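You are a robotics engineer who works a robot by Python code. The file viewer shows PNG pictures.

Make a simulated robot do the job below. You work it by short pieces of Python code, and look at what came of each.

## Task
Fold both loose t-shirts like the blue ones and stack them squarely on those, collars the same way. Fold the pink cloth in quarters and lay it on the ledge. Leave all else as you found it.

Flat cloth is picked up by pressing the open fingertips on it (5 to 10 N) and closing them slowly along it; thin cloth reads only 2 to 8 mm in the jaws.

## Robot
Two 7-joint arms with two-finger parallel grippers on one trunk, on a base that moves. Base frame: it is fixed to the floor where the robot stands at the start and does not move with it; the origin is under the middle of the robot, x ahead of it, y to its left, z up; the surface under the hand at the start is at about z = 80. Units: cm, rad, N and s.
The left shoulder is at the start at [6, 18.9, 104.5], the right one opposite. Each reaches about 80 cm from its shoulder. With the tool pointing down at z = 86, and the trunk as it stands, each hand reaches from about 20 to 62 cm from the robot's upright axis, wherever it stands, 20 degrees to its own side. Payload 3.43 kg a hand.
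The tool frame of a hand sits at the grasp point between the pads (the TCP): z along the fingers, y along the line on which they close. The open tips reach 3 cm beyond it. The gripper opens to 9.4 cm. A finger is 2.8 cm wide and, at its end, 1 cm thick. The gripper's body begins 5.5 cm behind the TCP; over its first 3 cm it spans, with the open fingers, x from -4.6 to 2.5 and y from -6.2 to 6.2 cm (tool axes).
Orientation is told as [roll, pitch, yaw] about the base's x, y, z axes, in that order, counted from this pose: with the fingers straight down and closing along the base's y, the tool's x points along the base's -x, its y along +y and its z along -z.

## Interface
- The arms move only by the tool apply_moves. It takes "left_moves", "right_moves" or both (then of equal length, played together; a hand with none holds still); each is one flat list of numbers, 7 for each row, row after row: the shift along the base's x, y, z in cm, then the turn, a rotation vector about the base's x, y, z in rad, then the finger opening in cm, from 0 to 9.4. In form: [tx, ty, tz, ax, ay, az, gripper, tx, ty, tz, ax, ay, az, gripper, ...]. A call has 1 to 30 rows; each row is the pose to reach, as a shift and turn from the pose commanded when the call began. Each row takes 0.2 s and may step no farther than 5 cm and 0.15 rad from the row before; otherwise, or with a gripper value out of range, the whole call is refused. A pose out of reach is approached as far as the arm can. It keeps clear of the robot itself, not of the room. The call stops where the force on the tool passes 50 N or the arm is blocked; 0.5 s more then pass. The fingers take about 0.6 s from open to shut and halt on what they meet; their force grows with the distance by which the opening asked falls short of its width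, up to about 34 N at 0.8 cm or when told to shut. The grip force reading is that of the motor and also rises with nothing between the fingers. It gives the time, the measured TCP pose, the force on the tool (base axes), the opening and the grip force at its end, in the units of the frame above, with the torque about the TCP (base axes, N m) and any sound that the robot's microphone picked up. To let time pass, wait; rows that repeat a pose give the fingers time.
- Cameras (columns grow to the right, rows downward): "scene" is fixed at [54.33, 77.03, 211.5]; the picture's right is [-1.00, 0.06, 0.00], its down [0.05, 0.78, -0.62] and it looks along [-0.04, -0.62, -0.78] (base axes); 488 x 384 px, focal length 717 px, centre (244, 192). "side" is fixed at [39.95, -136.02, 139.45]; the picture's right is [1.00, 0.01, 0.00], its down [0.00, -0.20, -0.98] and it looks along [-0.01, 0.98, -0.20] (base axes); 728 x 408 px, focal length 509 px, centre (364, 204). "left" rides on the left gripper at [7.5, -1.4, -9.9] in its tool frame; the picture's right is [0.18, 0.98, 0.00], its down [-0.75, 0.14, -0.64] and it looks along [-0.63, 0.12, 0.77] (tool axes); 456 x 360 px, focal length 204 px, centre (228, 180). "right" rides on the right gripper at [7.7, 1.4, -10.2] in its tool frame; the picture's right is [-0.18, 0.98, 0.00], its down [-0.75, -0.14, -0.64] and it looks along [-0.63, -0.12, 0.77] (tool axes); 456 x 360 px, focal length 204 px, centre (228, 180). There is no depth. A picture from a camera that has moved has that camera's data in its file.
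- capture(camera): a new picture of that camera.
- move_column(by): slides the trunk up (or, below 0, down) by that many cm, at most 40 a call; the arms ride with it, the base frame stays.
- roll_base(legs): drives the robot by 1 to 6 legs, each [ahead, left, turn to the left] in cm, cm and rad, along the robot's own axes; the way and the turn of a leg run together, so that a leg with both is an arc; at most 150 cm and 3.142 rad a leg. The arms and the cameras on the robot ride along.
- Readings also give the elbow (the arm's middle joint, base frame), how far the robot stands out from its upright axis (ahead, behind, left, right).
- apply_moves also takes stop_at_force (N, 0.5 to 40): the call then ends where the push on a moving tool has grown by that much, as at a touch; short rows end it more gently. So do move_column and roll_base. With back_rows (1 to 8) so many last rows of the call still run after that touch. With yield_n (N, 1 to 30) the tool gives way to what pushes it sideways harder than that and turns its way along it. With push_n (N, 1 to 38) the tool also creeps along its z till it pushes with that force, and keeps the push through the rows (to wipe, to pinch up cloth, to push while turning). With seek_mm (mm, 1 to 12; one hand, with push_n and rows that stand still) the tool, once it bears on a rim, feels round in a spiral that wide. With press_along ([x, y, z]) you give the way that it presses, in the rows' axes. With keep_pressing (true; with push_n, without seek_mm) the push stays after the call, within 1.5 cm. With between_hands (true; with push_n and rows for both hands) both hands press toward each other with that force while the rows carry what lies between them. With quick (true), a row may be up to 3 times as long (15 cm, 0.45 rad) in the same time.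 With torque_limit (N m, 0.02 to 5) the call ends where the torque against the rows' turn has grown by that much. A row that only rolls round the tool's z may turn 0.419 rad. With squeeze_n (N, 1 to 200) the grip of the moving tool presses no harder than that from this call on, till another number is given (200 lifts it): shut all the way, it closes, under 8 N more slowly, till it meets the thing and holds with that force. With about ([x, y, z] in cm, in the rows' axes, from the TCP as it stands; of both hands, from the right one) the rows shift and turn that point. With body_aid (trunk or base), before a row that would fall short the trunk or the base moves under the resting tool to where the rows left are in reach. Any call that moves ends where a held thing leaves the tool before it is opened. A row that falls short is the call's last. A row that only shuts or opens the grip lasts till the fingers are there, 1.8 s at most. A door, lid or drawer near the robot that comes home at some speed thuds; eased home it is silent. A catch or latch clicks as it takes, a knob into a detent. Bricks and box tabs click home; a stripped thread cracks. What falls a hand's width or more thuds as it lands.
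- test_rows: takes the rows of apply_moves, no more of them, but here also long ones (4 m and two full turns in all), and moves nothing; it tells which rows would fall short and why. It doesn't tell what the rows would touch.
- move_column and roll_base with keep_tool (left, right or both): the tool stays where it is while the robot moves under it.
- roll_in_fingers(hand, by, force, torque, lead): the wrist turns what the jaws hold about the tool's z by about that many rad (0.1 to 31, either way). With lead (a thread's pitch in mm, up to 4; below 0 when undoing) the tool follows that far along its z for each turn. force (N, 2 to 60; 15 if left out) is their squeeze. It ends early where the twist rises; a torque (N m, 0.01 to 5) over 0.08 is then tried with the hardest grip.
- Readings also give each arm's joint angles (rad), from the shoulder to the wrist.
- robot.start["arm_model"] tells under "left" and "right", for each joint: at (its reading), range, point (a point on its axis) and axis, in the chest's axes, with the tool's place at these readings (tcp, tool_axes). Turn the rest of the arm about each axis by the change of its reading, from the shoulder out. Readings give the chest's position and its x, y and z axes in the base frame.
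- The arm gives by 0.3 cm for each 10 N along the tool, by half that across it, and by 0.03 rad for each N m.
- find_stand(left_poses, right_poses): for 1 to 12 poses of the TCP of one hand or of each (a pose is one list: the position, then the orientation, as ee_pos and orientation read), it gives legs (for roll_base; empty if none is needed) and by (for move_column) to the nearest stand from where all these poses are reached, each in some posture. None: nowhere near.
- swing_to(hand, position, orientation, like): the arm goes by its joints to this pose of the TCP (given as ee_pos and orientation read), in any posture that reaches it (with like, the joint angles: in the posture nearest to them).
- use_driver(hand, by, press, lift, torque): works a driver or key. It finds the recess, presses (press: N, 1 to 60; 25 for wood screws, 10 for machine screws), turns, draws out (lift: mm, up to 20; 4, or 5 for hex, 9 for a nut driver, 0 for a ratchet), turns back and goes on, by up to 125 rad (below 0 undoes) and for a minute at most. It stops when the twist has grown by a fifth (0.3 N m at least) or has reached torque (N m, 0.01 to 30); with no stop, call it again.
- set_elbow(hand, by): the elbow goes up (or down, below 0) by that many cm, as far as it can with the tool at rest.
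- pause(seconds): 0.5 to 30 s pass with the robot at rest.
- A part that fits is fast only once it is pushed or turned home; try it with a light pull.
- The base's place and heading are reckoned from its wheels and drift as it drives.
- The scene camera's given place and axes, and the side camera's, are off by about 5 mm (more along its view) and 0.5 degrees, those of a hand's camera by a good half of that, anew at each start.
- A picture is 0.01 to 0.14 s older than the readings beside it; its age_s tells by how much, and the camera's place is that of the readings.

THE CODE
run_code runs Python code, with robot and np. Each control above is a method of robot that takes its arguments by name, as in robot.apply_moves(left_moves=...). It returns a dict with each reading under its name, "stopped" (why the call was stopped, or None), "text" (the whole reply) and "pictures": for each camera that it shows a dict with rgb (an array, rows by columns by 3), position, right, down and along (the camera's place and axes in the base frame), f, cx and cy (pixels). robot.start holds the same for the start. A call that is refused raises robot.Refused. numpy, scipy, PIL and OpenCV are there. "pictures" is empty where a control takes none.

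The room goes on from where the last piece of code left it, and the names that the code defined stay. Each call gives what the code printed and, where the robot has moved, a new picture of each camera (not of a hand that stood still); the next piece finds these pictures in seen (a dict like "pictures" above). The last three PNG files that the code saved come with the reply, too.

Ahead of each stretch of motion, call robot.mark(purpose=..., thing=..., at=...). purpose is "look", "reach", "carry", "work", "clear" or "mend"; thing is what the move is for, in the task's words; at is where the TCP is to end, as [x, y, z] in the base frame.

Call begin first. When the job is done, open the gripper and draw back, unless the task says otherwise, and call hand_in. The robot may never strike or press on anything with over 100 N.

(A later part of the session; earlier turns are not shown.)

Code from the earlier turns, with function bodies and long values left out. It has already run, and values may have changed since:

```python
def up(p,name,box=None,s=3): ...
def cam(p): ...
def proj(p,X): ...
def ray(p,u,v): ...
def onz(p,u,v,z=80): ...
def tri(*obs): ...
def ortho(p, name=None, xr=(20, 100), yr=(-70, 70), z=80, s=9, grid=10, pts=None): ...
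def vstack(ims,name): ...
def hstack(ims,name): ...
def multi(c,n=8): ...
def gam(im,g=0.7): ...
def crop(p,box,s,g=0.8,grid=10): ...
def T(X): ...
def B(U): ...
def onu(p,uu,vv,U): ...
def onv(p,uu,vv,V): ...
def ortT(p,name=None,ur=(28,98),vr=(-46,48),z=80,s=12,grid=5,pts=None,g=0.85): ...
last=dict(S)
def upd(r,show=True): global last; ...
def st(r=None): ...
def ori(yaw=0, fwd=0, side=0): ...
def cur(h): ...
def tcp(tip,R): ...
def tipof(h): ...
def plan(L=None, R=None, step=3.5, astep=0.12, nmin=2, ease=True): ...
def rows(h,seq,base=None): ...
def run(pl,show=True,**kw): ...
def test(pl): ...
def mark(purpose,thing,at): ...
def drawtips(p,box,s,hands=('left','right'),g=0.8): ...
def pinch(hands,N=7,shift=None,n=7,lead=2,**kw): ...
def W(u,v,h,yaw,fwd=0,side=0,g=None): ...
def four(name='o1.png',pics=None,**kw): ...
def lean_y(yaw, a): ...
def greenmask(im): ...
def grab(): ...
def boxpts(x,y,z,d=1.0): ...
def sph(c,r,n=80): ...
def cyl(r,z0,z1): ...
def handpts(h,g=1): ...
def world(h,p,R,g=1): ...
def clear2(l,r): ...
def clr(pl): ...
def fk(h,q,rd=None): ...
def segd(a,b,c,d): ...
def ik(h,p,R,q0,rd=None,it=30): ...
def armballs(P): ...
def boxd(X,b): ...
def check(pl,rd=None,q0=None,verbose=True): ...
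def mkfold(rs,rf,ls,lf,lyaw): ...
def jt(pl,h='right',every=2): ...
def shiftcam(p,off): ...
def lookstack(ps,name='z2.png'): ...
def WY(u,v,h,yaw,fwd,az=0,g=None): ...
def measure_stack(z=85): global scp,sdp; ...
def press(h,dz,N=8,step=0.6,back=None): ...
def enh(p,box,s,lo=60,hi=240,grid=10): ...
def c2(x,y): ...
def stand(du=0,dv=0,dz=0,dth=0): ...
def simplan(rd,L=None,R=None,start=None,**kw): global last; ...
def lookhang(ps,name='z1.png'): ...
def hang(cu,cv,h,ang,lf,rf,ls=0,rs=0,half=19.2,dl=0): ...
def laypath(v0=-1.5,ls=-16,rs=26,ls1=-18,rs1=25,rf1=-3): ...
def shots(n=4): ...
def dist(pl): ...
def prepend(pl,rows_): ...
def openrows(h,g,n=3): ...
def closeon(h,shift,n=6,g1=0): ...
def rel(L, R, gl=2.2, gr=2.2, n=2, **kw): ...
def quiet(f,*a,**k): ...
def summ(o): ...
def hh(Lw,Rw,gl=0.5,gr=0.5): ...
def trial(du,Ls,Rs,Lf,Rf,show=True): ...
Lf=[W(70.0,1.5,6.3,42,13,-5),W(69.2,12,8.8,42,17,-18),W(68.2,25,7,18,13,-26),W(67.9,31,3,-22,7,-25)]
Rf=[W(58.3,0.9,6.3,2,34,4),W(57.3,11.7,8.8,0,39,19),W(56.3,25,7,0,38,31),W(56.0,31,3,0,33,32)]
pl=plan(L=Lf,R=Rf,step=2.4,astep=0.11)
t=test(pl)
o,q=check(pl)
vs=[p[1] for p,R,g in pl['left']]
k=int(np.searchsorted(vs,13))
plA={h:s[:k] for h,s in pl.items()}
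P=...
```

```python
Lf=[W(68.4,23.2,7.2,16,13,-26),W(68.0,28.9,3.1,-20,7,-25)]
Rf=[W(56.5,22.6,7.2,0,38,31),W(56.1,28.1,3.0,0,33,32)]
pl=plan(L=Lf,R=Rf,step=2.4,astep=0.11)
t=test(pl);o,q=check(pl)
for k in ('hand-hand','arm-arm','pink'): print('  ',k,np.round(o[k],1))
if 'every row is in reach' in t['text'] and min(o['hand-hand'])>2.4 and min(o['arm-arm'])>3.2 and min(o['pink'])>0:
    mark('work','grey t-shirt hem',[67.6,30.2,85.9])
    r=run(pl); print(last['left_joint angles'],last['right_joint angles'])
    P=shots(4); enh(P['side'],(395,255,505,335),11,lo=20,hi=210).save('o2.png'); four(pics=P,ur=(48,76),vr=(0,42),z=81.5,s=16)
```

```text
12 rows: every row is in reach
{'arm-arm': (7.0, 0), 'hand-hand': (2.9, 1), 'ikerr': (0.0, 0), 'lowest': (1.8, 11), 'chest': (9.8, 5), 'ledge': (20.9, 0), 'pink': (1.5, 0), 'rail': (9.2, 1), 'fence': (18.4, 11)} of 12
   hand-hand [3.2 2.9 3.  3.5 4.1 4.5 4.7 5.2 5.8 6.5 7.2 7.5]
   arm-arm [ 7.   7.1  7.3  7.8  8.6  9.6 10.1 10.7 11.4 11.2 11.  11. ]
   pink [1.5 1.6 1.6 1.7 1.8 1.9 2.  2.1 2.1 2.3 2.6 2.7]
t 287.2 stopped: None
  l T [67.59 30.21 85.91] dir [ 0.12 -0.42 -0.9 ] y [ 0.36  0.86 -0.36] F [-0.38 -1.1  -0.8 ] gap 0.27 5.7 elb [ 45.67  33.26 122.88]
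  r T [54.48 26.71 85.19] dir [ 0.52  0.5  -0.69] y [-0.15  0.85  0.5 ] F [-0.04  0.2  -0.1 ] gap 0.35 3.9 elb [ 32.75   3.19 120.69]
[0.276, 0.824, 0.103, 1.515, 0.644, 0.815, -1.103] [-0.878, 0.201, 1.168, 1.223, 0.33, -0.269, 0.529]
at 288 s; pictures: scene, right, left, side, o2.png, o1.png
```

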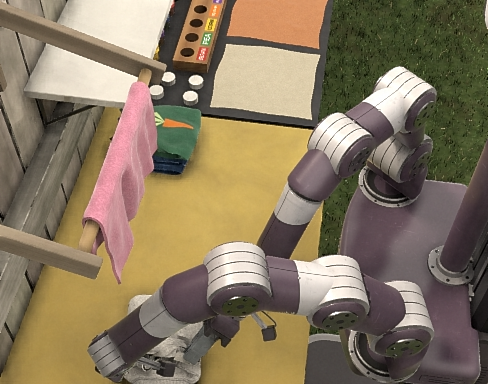

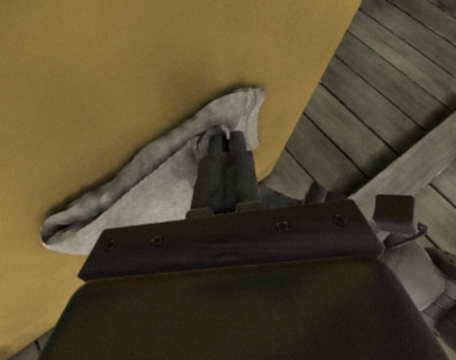

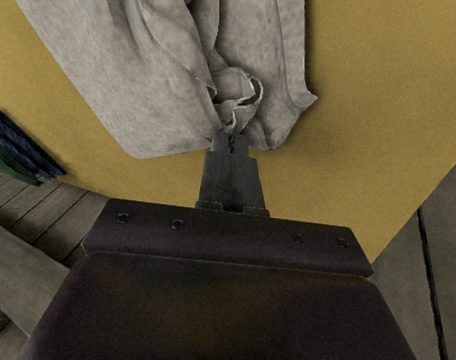

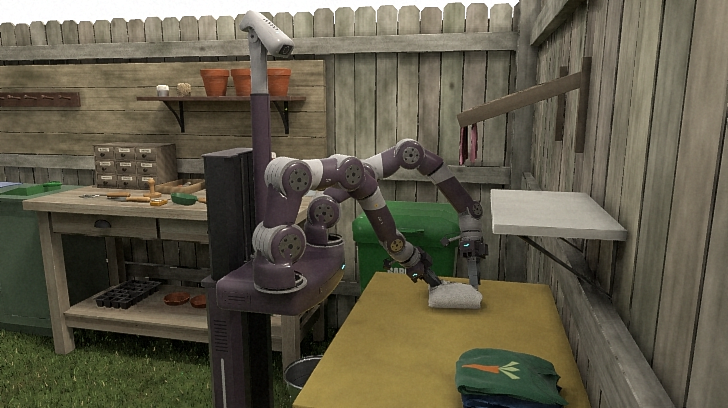

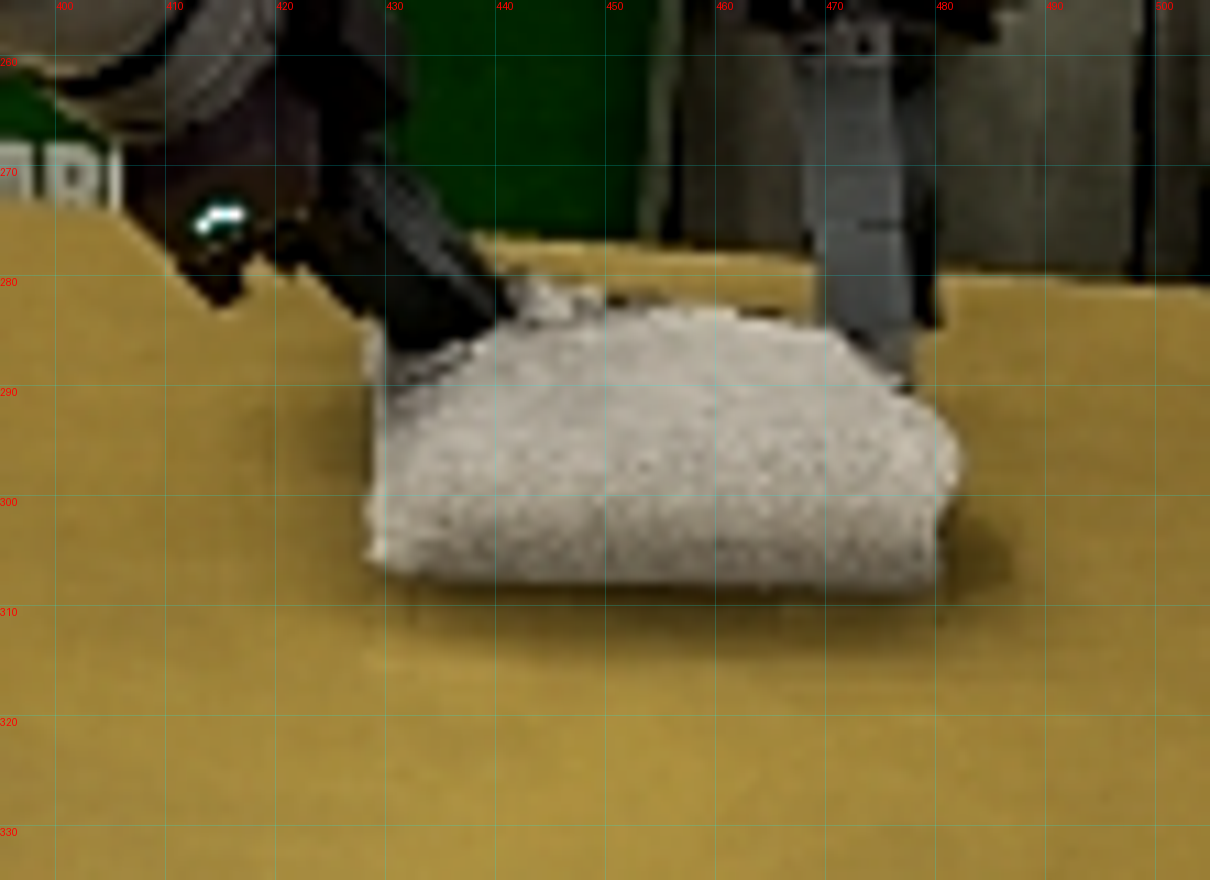

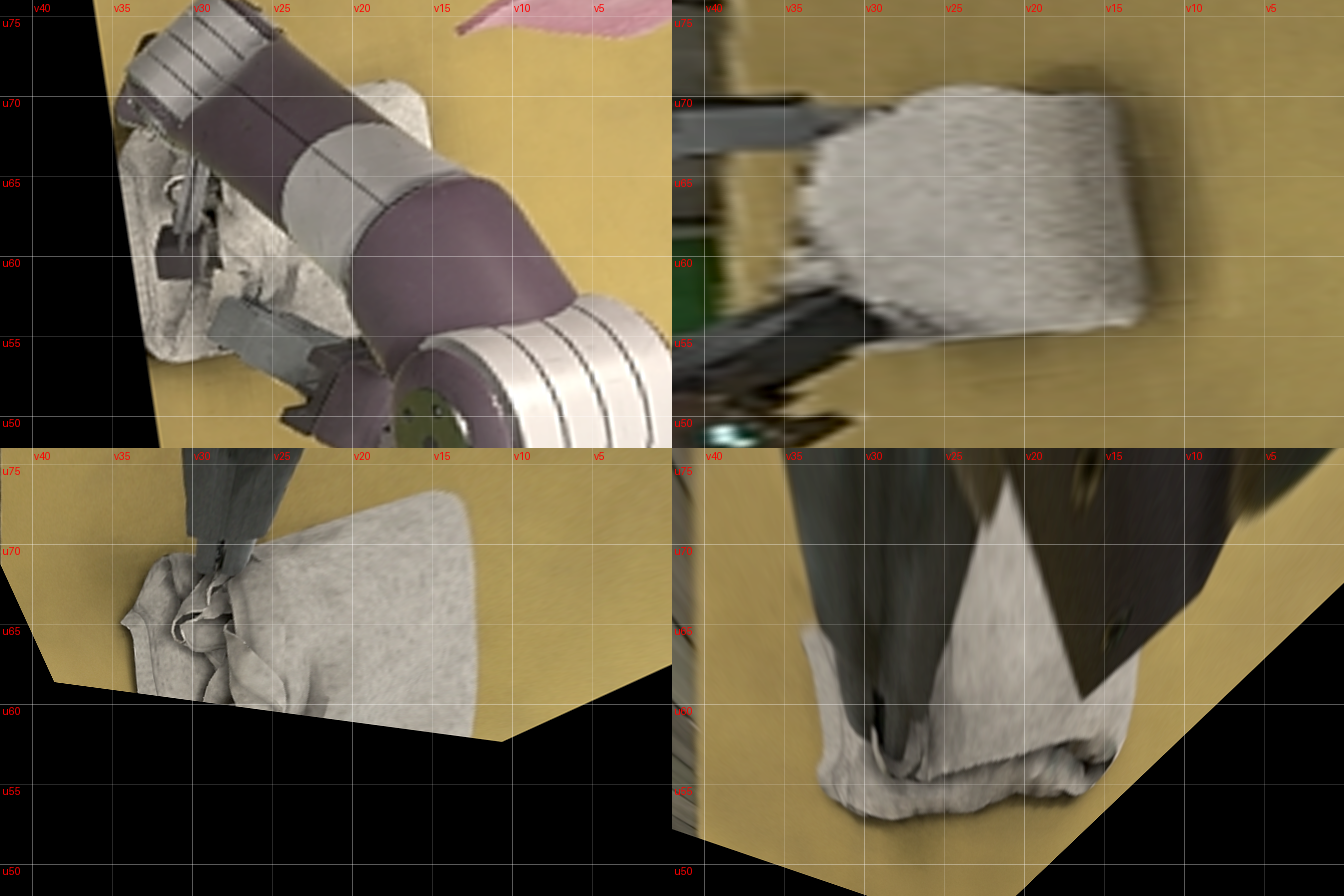

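```python
upd(robot.pause(seconds=0.5)) if False else st()
P=shots(4)
enh(P['left'],(90,0,350,200),5,lo=30,hi=220).save('o1.png')
Lp=[W(68.0,31.8,2.7,-20,7,-22,2.4),W(67.6,33.6,4.2,-24,9,-20,2.8),W(66,32,8,-45,13,-16,4.5),W(63.5,27,8.5,-75,12,-12,6),W(62.3,23.5,7,-92,10,-8,6.5)]
Rp=[W(56.0,31.0,2.7,0,33,30,2.4),W(54.6,31.2,4.6,0,33,30,2.6),W(53,22,8,0,26,34,3.5),W(56.5,10,7,0,16,42,4),W(62.5,4.5,5,2,10,48,4)]
pl=rel(Lp,Rp,n=2,step=3.0,astep=0.12)
t=test(pl);o,q=check(pl)
for k in ('hand-hand','arm-arm','pink','lowest'): print('  ',k,np.round(o[k],1))
print(q)
```

```text
t 287.2 stopped: None
  l T [67.59 30.21 85.91] dir [ 0.12 -0.42 -0.9 ] y [ 0.36  0.86 -0.36] F [-0.38 -1.1  -0.8 ] gap 0.27 5.7 elb [ 45.67  33.26 122.88]
  r T [54.48 26.71 85.19] dir [ 0.52  0.5  -0.69] y [-0.15  0.85  0.5 ] F [-0.04  0.2  -0.1 ] gap 0.35 3.9 elb [ 32.75   3.19 120.69]
17 rows: every row is in reach
{'arm-arm': (7.6, 4), 'hand-hand': (7.0, 2), 'ikerr': (0.0, 7), 'lowest': (1.1, 2), 'chest': (7.8, 7), 'ledge': (13.9, 16), 'pink': (2.5, 7), 'rail': (10.1, 6), 'fence': (18.4, 2)} of 17
   hand-hand [ 7.5  7.5  7.   7.6  8.8  8.6  9.1 10.2 11.3 11.5 11.6 11.8 12.5 13.4 14.4 15.3 15.7]
   arm-arm [10.1 10.1  9.1  7.7  7.6  9.5 12.  14.5 16.3 17.4 18.3 19.1 19.8 20.4 20.8 21.2 21.3]
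   pink [2.8 2.8 2.9 3.2 3.1 2.8 2.6 2.5 2.5 2.6 2.8 3.1 3.4 3.5 3.7 4.  4.1]
   lowest [1.3 1.3 1.1 1.6 3.4 4.7 5.5 6.  6.  5.8 5.6 5.3 4.9 4.5 3.8 3.  2.6]
{'left': array([ 0.02,  0.45,  0.21,  1.87,  0.32,  0.46, -1.9 ]), 'right': array([ 0.03,  0.29,  1.01,  1.26,  1.25,  0.9 , -1.06])}
at 288 s; pictures: scene, side, o1.png
```

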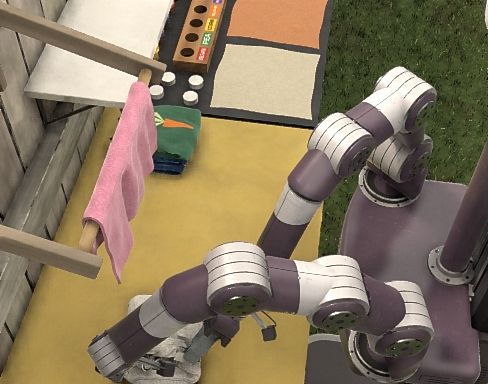

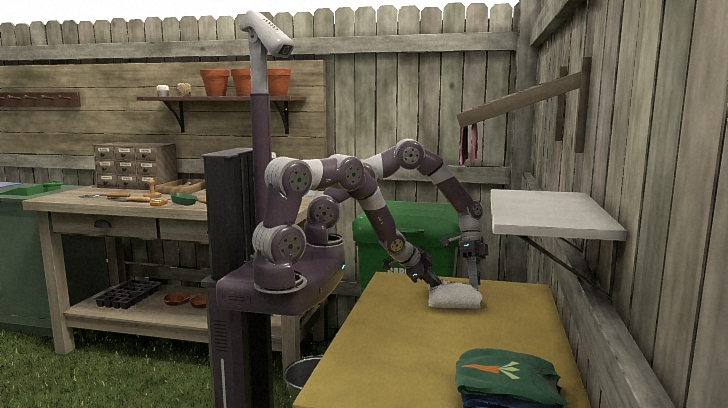

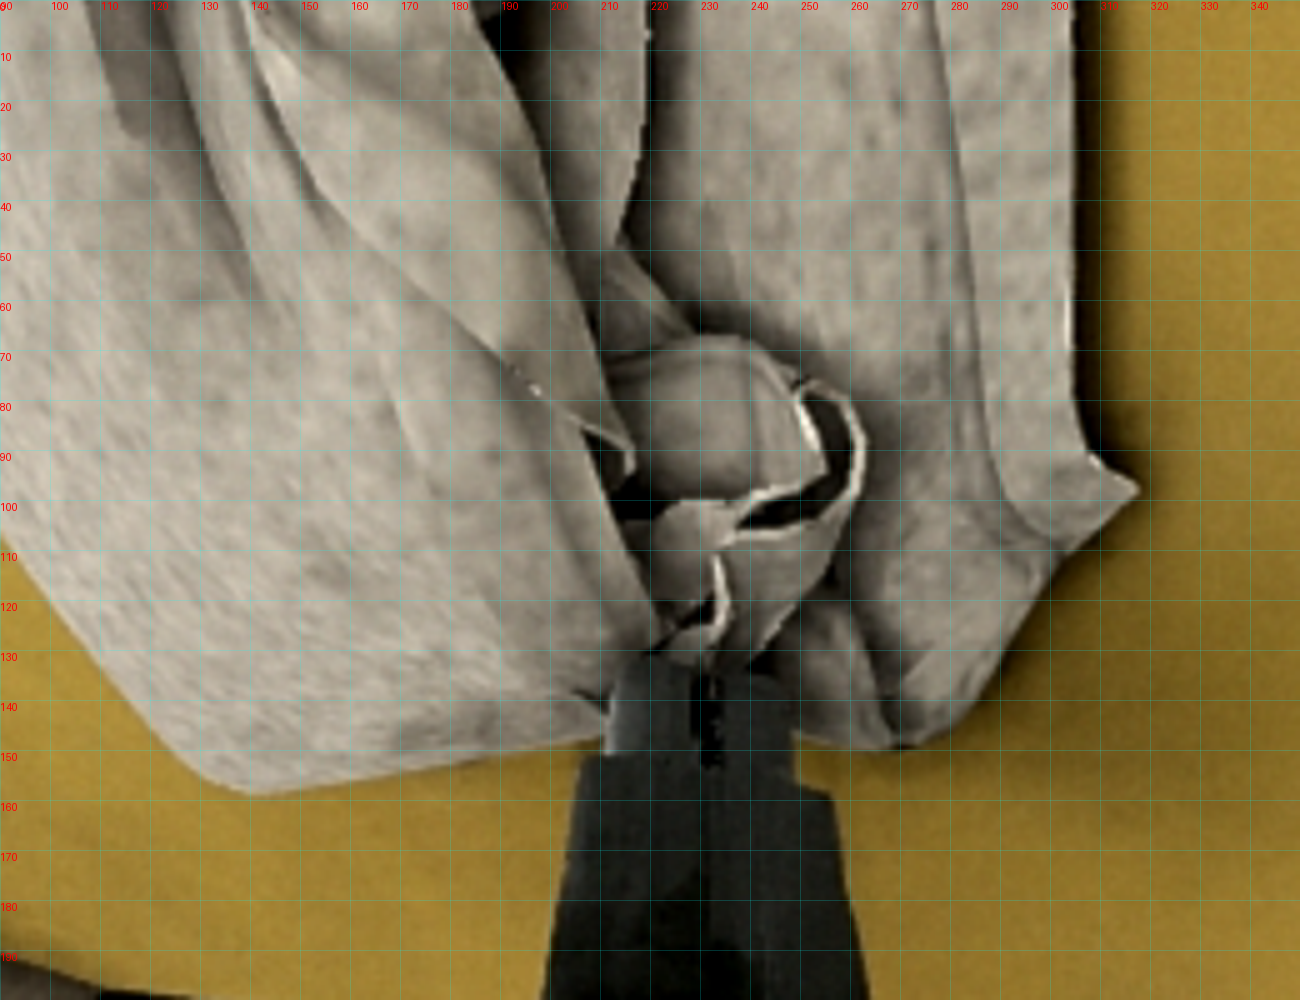

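```python
if 'every row is in reach' in t['text']:
    mark('clear','grey t-shirt',[61.8,24,90])
    r=run(pl)
    P=shots(4); enh(P['left'],(60,0,400,220),4,lo=30,hi=220).save('o2.png'); four(pics=P,ur=(48,76),vr=(0,42),z=82,s=16)
    enh(P['right'],(200,30,456,230),5,lo=30,hi=220).save('o3.png')
```

```text
t 292.8 stopped: None
  l T [61.8  23.86 90.08] dir [ 0.17 -0.14 -0.98] y [ 0.98 -0.02  0.18] F [ 0.06 -0.29 -0.8 ] gap 6.59 0.1 elb [ 39.15  26.33 129.89]
  r T [62.08  2.18 87.07] dir [ 0.15  0.74 -0.66] y [-0.1   0.67  0.74] F [-0.3   0.45 -0.9 ] gap 3.86 0.1 elb [ 44.69 -12.55 123.92]
at 293 s; pictures: scene, right, left, side, o2.png, o1.png, o3.png
```

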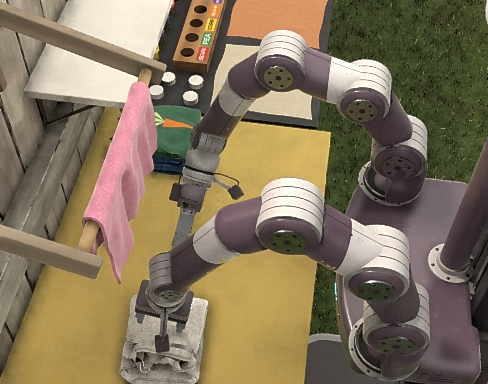

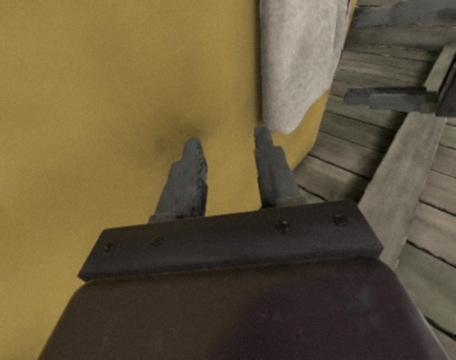

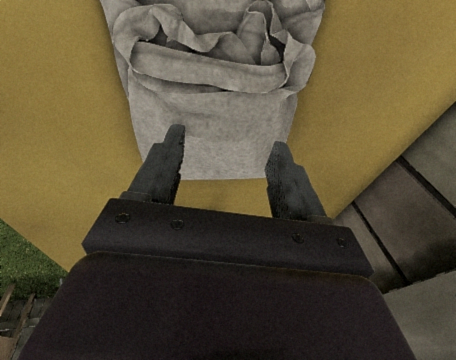

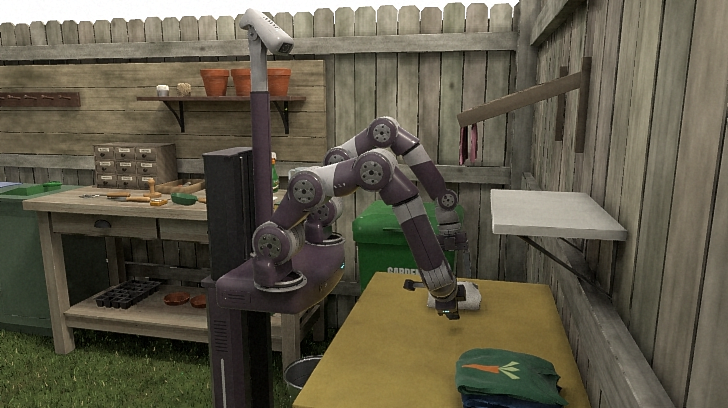

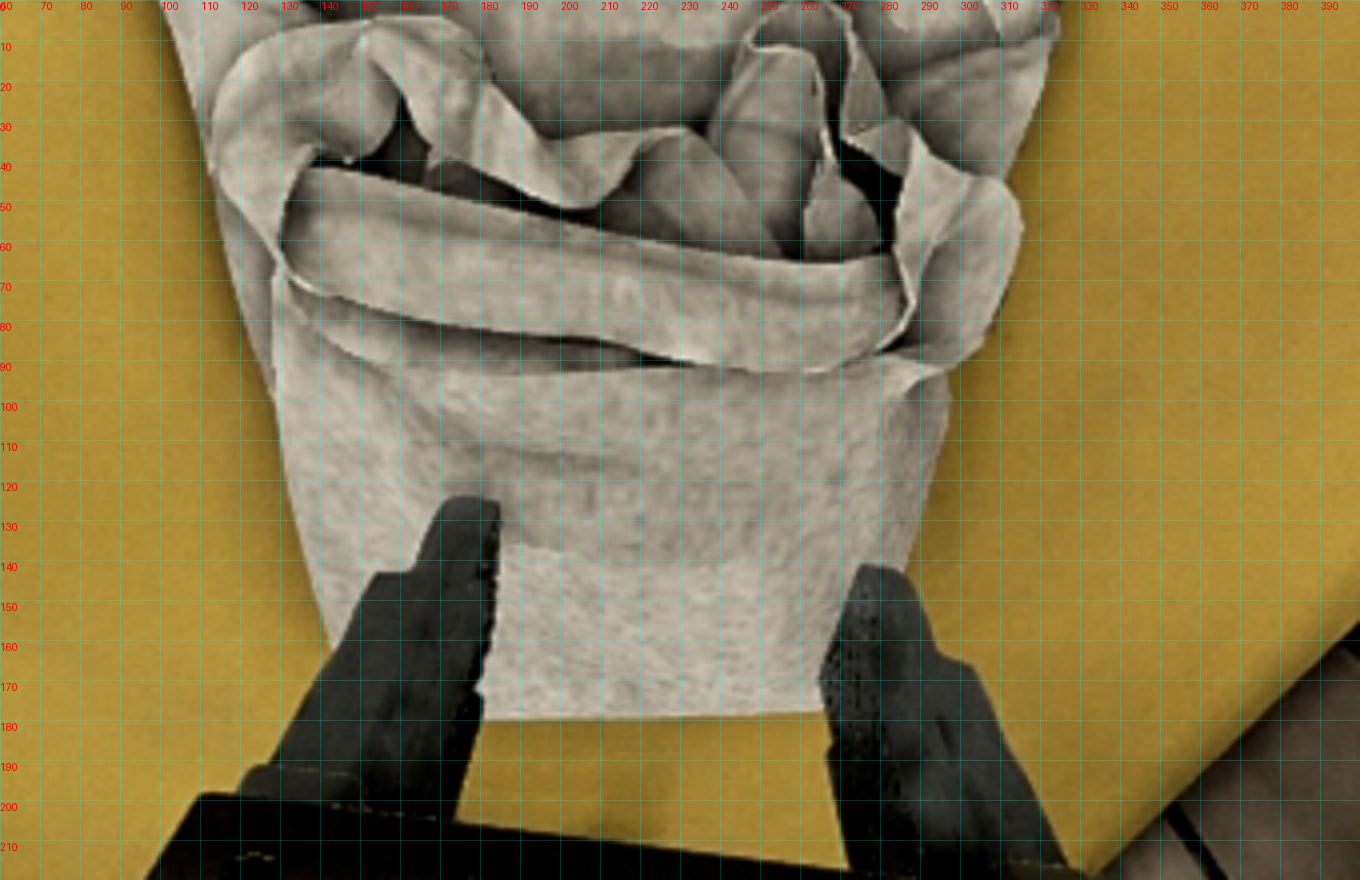

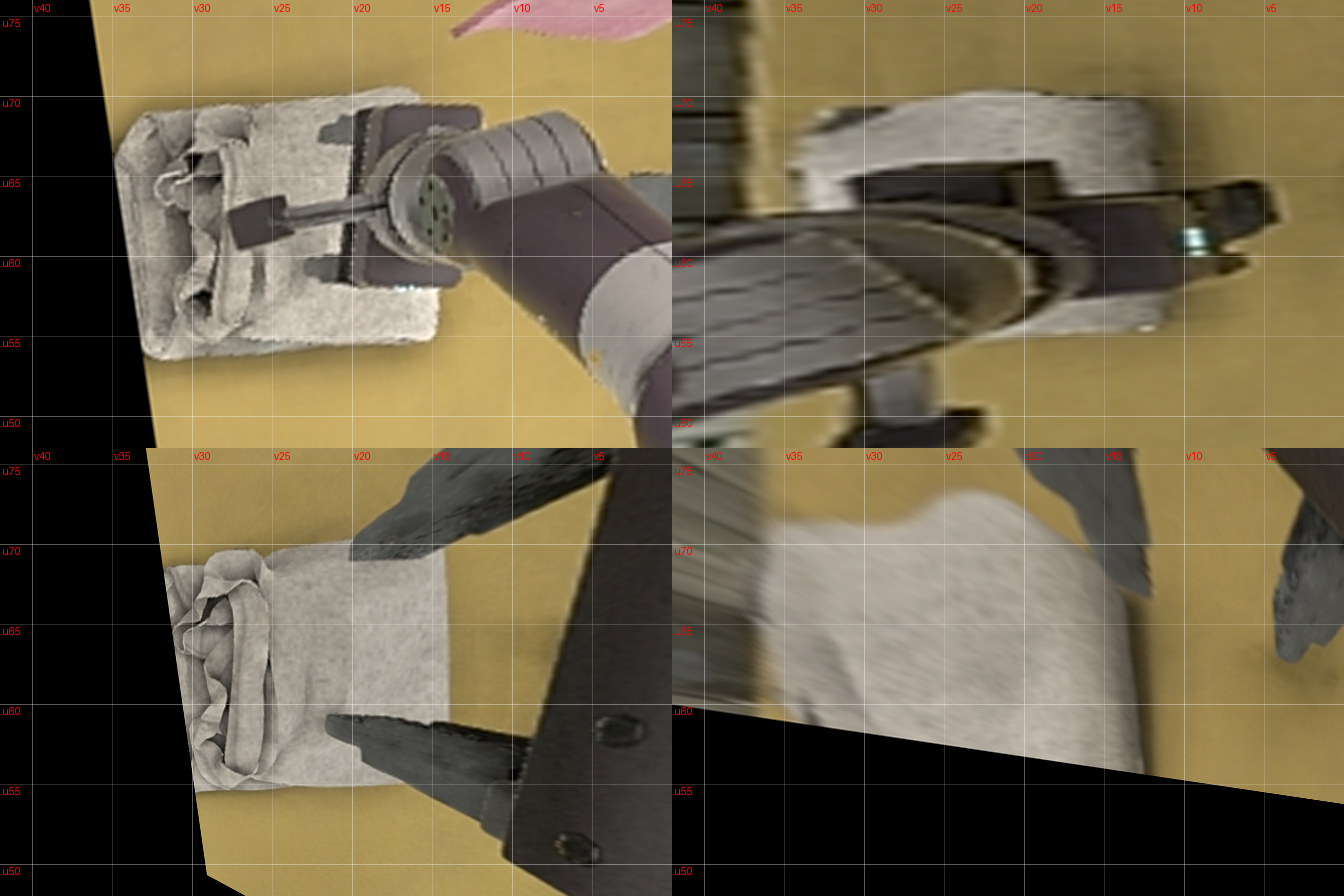

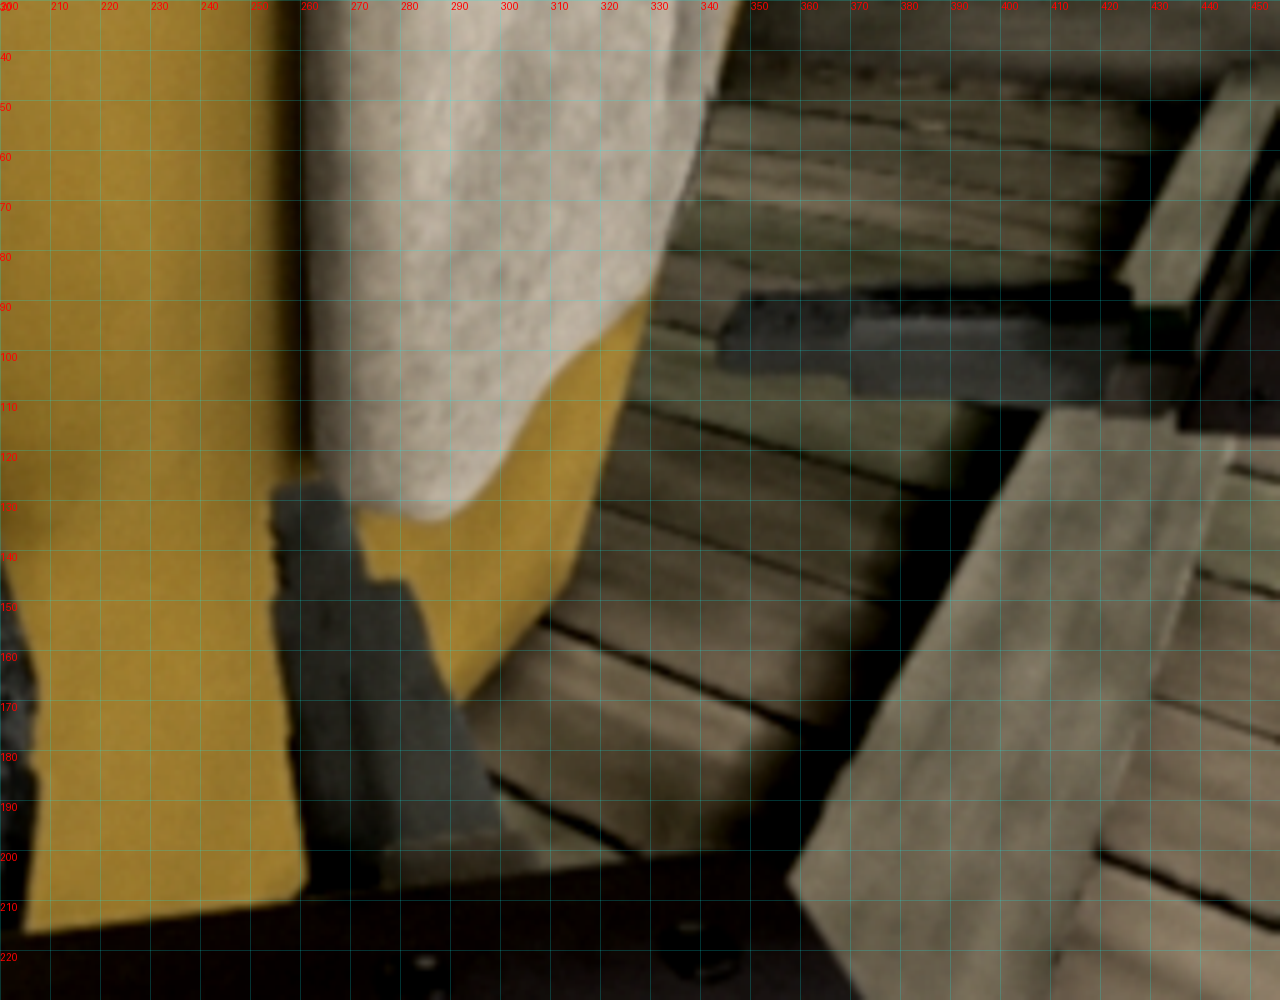

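```python
Lp=[W(62.3,22.3,3.0,-88,5,-6,7),W(62.2,23.4,2.05,-87,3,-6,7),W(61.9,28,1.8,-86,3,-6,7),W(61.6,32.6,1.4,-86,3,-6,7),W(61.5,35.0,1.6,-86,4,-6,7),W(61.5,35.2,4,-86,7,-8,7),W(61.6,31,6.5,-86,9,-10,7),W(61.8,26.5,5.8,-86,8,-12,6)]
pl=plan(L=Lp,step=1.8)
t=test(pl);o,q=check(pl)
if 'every row is in reach' in t['text'] and min(o['pink'])>1:
    mark('work','grey t-shirt hem',[61.5,35,84.6])
    r=run(pl)
    P=shots(4); enh(P['left'],(60,0,400,220),4,lo=30,hi=220).save('o2.png'); four(pics=P,ur=(48,76),vr=(0,42),z=82,s=16)
```

```text
18 rows: every row is in reach
{'arm-arm': (17.5, 2), 'hand-hand': (13.0, 2), 'ikerr': (0.0, 0), 'lowest': (1.2, 8), 'chest': (25.1, 14), 'ledge': (27.1, 2), 'pink': (4.2, 3), 'rail': (11.0, 2), 'fence': (23.6, 3)} of 18
t 297.0 stopped: None
  l T [61.38 27.11 88.82] dir [ 0.14 -0.21 -0.97] y [0.99 0.08 0.12] F [-0.13 -0.34 -0.8 ] gap 5.89 0.0 elb [ 40.09  28.79 128.79]
  r T [62.07  2.22 87.08] dir [ 0.15  0.74 -0.66] y [-0.1   0.67  0.74] F [ 0.07  0.63 -1.3 ] gap 3.86 0.0 elb [ 44.69 -12.55 123.92]
at 297 s; pictures: scene, left, side, o2.png, o1.png
```

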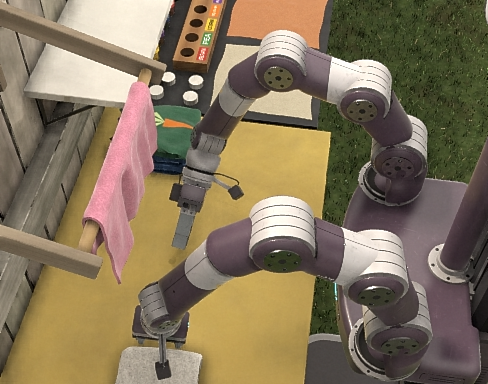

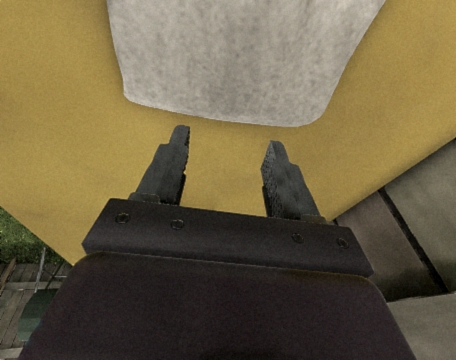

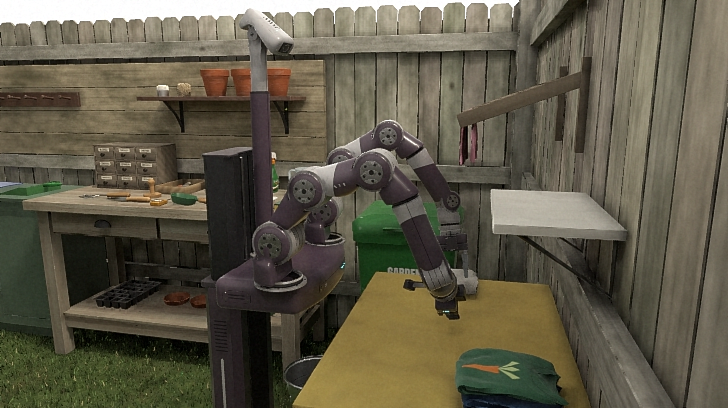

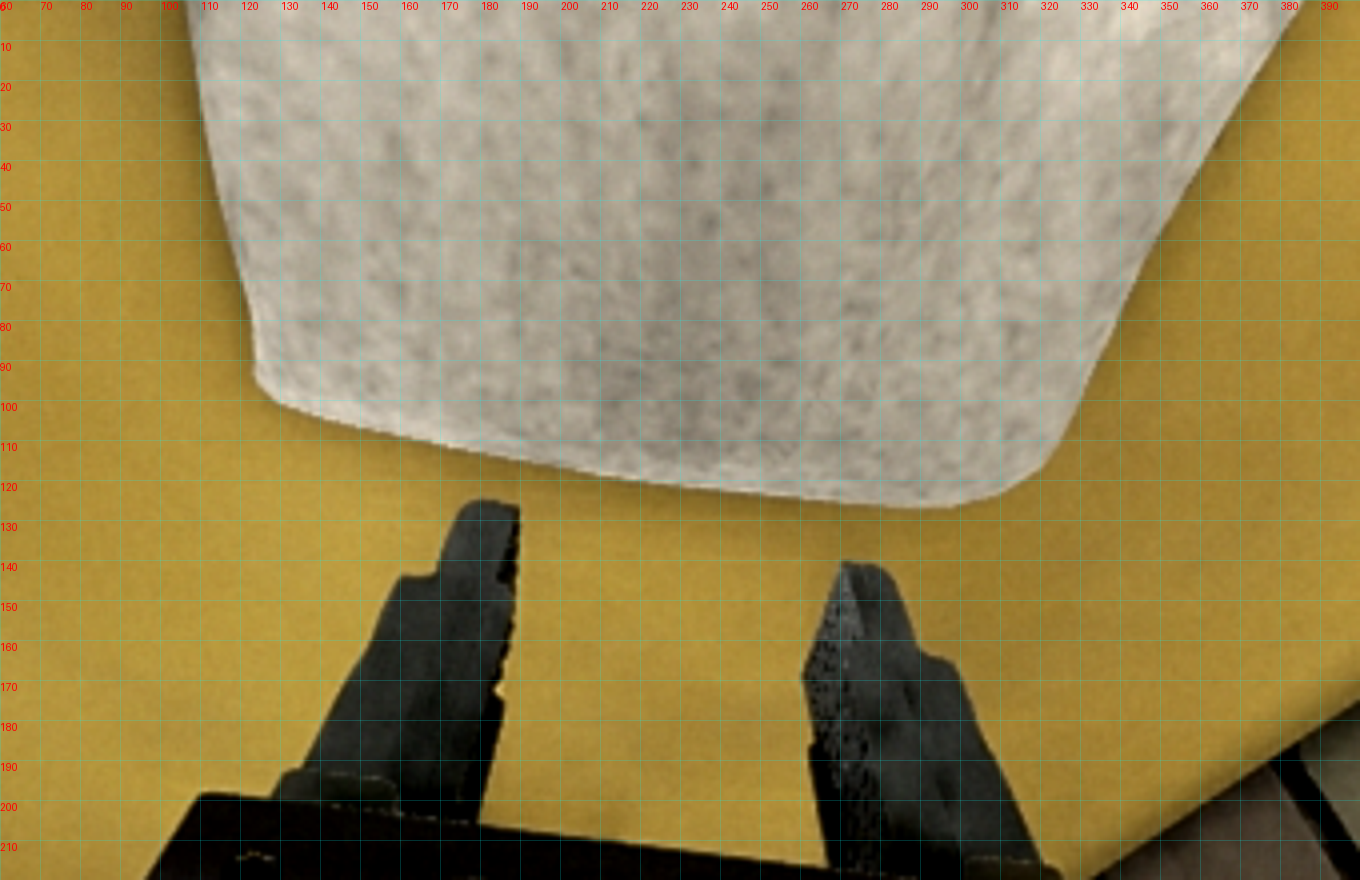

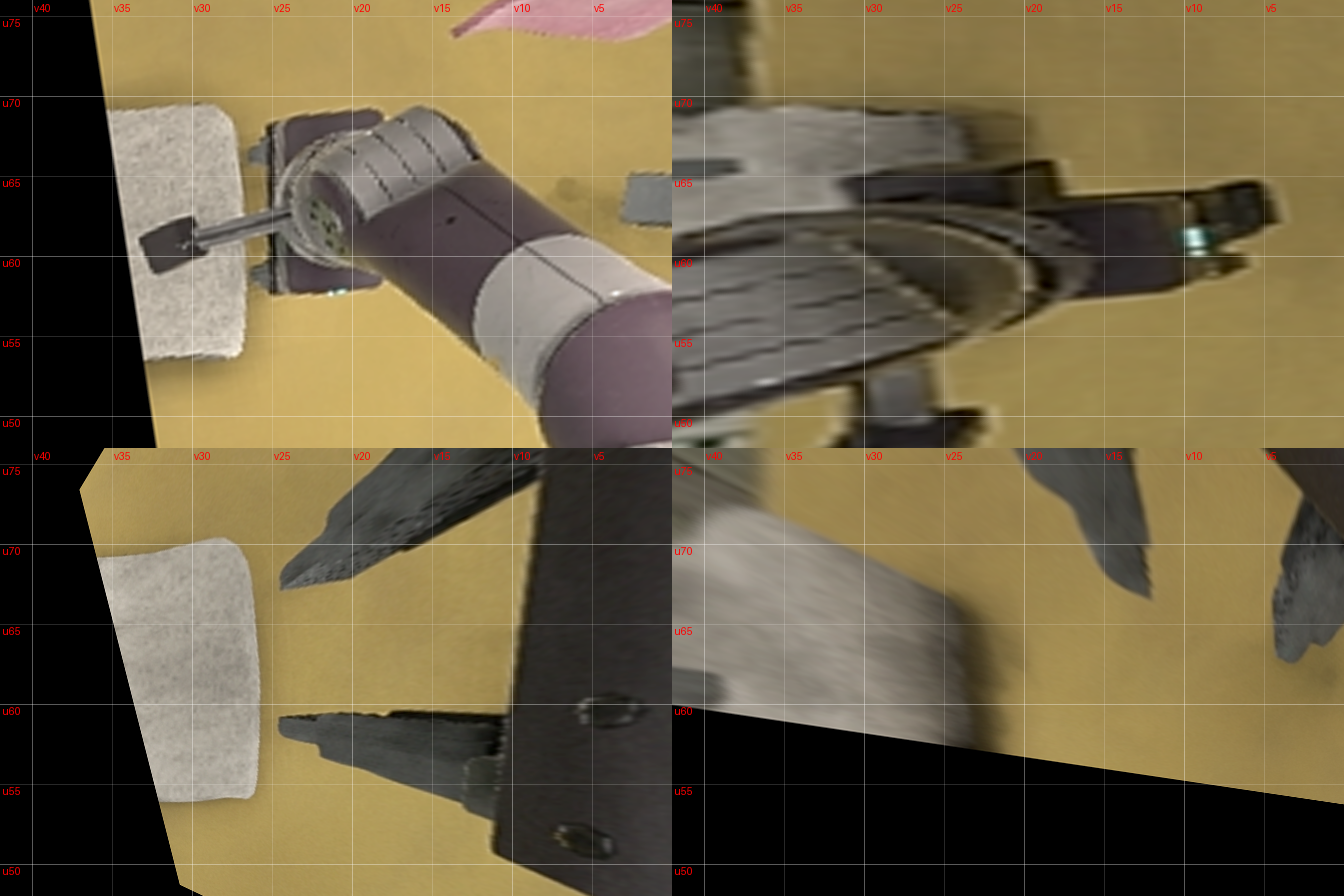

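```python
Lp=[W(61.6,31.5,6.5,-87,6,-14,6),W(61.5,35.6,4.6,-88,3,-15,6)]
Rp=[W(62.0,14,4.2,1,6,49,4.2),W(61.7,22.0,2.6,0,3,50,4.2)]
pl=plan(L=Lp,R=Rp,step=3.0)
t=test(pl);o,q=check(pl); print(q)
o2,q2=simplan(stand(),L=[W(61.5,35.6,2,-88,3,-15,6)],R=[W(61.6,30,2.2,0,3,50,4.2)],start=q); print(q2)
if 'every row is in reach' in t['text'] and min(o['pink'])>1 and min(o2['hand-hand'])>2.5 and min(o2['arm-arm'])>4:
    mark('reach','grey t-shirt',[61.6,19.7,84.6])
    r=run(pl,show=False)
    r=press('left',3.2,2.5,step=0.5)
    P=shots(4); enh(P['left'],(40,0,420,220),3.5,lo=30,hi=220).save('o2.png'); enh(P['right'],(150,30,400,230),5,lo=30,hi=220).save('o3.png')
```

```text
7 rows: every row is in reach
{'arm-arm': (18.4, 6), 'hand-hand': (10.2, 6), 'ikerr': (0.0, 6), 'lowest': (0.3, 6), 'chest': (20.4, 0), 'ledge': (12.2, 3), 'pink': (3.9, 3), 'rail': (11.4, 4), 'fence': (24.4, 6)} of 7
{'left': array([ 0.37,  0.55,  0.38,  1.53,  0.38,  0.77, -2.2 ]), 'right': array([-0.37,  0.78,  0.4 ,  1.47, -1.6 , -0.77,  2.18])}
{'arm-arm': (10.9, 3), 'hand-hand': (3.2, 3), 'ikerr': (0.0, 0), 'lowest': (-0.1, 3), 'chest': (20.9, 3), 'ledge': (13.9, 0), 'pink': (5.1, 0), 'rail': (11.7, 0), 'fence': (24.4, 3)} of 4
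{'left': array([ 0.37,  0.6 ,  0.4 ,  1.51,  0.41,  0.72, -2.23]), 'right': array([-0.53,  0.9 ,  0.33,  1.33, -1.57, -0.69,  2.33])}
t 301.8 stopped: stopped in row 7 (left hand): the force on the tool changed by as much as was asked; the commanded pose now lies on the row's line, as far along as the tool got
  l T [61.4  36.42 84.79] dir [ 0.05 -0.26 -0.97] y [1.   0.04 0.04] F [-0.05 -0.73  1.2 ] gap 5.89 0.2 elb [ 42.81  34.78 124.61]
  r T [61.57 19.66 84.64] dir [ 0.05  0.77 -0.64] y [-0.02  0.64  0.77] F [-0.18  0.37 -1.1 ] gap 4.17 0.1 elb [ 45.7   -1.93 120.18]
tip [61.56 35.65 81.89]
at 302 s; pictures: scene, right, left, side, o2.png, o3.png
```

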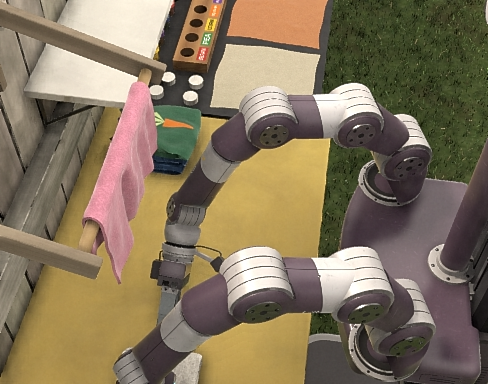

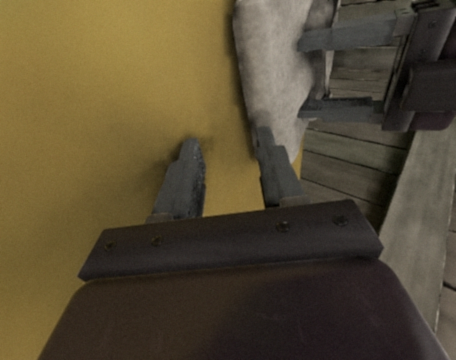

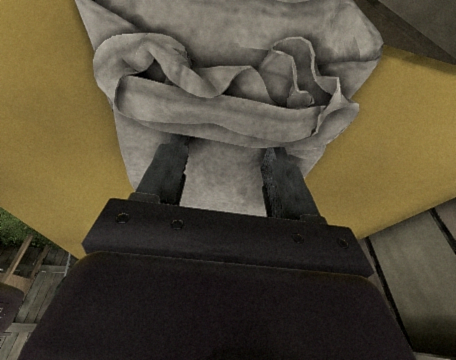

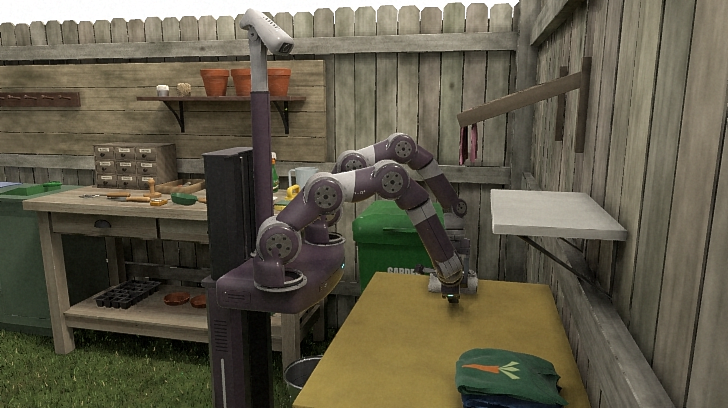

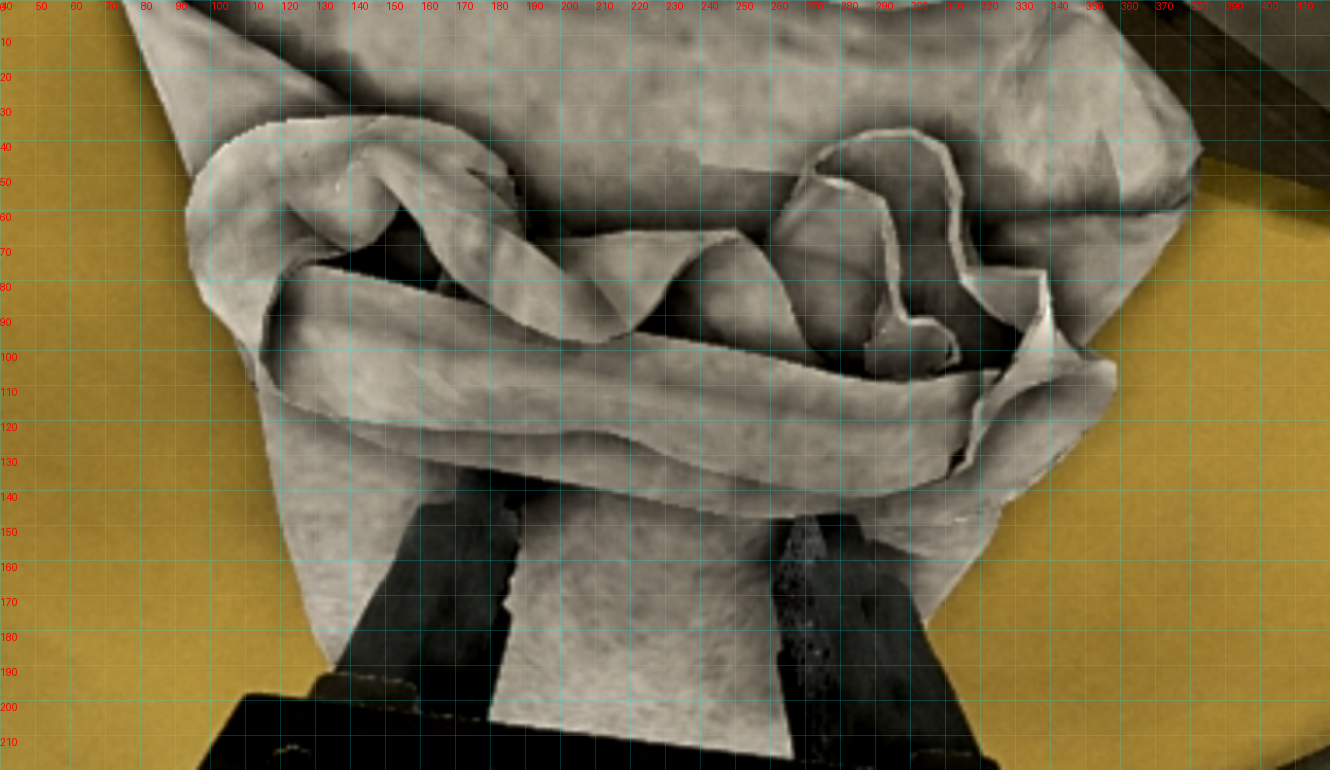

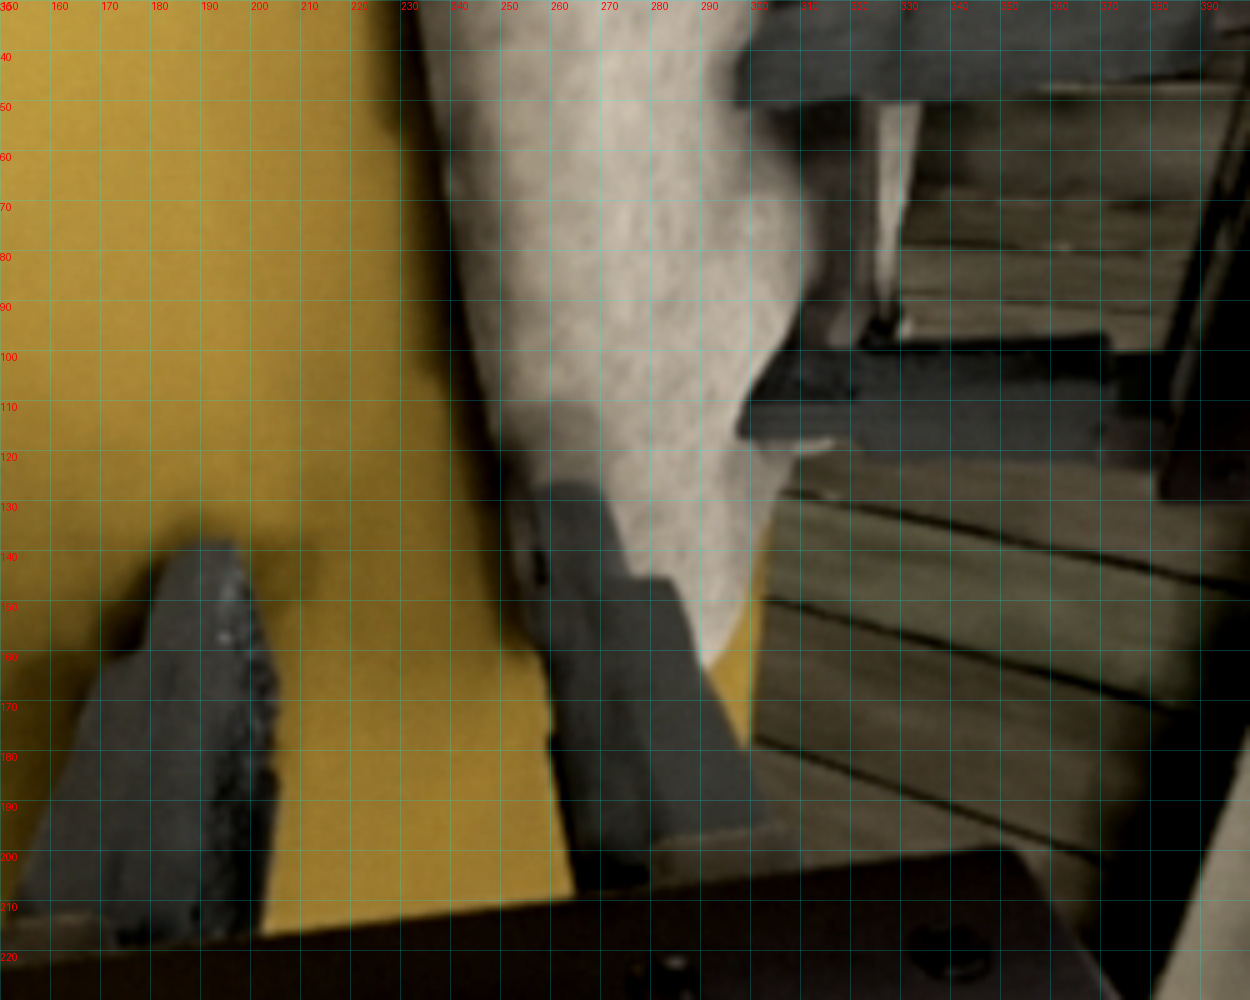

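```python
pl=plan(R=[W(61.7,24.2,2.25,0,3,50,4.2)],step=2.0)
r=run(pl,show=False)
n=7; mv=[]
for i in range(1,n+1): mv+=[*B([-0.1*i/n,4.9*i/n,0]),0,0,0,4.2]
mark('reach','grey t-shirt',[61.5,26.8,84.2])
r=upd(robot.apply_moves(right_moves=[float(x) for x in mv],push_n=2.5,press_along=[0,0,-1])); print(tipof('right'))
P=shots(3); enh(P['right'],(150,30,400,230),5,lo=30,hi=220).save('o3.png')
```

```text
t 304.6 stopped: None
  l T [61.38 36.37 84.82] dir [ 0.05 -0.26 -0.97] y [1.   0.04 0.04] F [ 0.18 -0.37  0.8 ] gap 5.89 0.1 elb [ 42.81  34.78 124.61]
  r T [61.41 26.63 84.38] dir [ 0.05  0.76 -0.65] y [-0.02  0.65  0.76] F [-0.39 -4.89  4.6 ] gap 4.17 0.0 elb [ 45.01   2.23 118.5 ]
[61.55 28.91 82.44]
at 305 s; pictures: scene, right, side, o3.png
```

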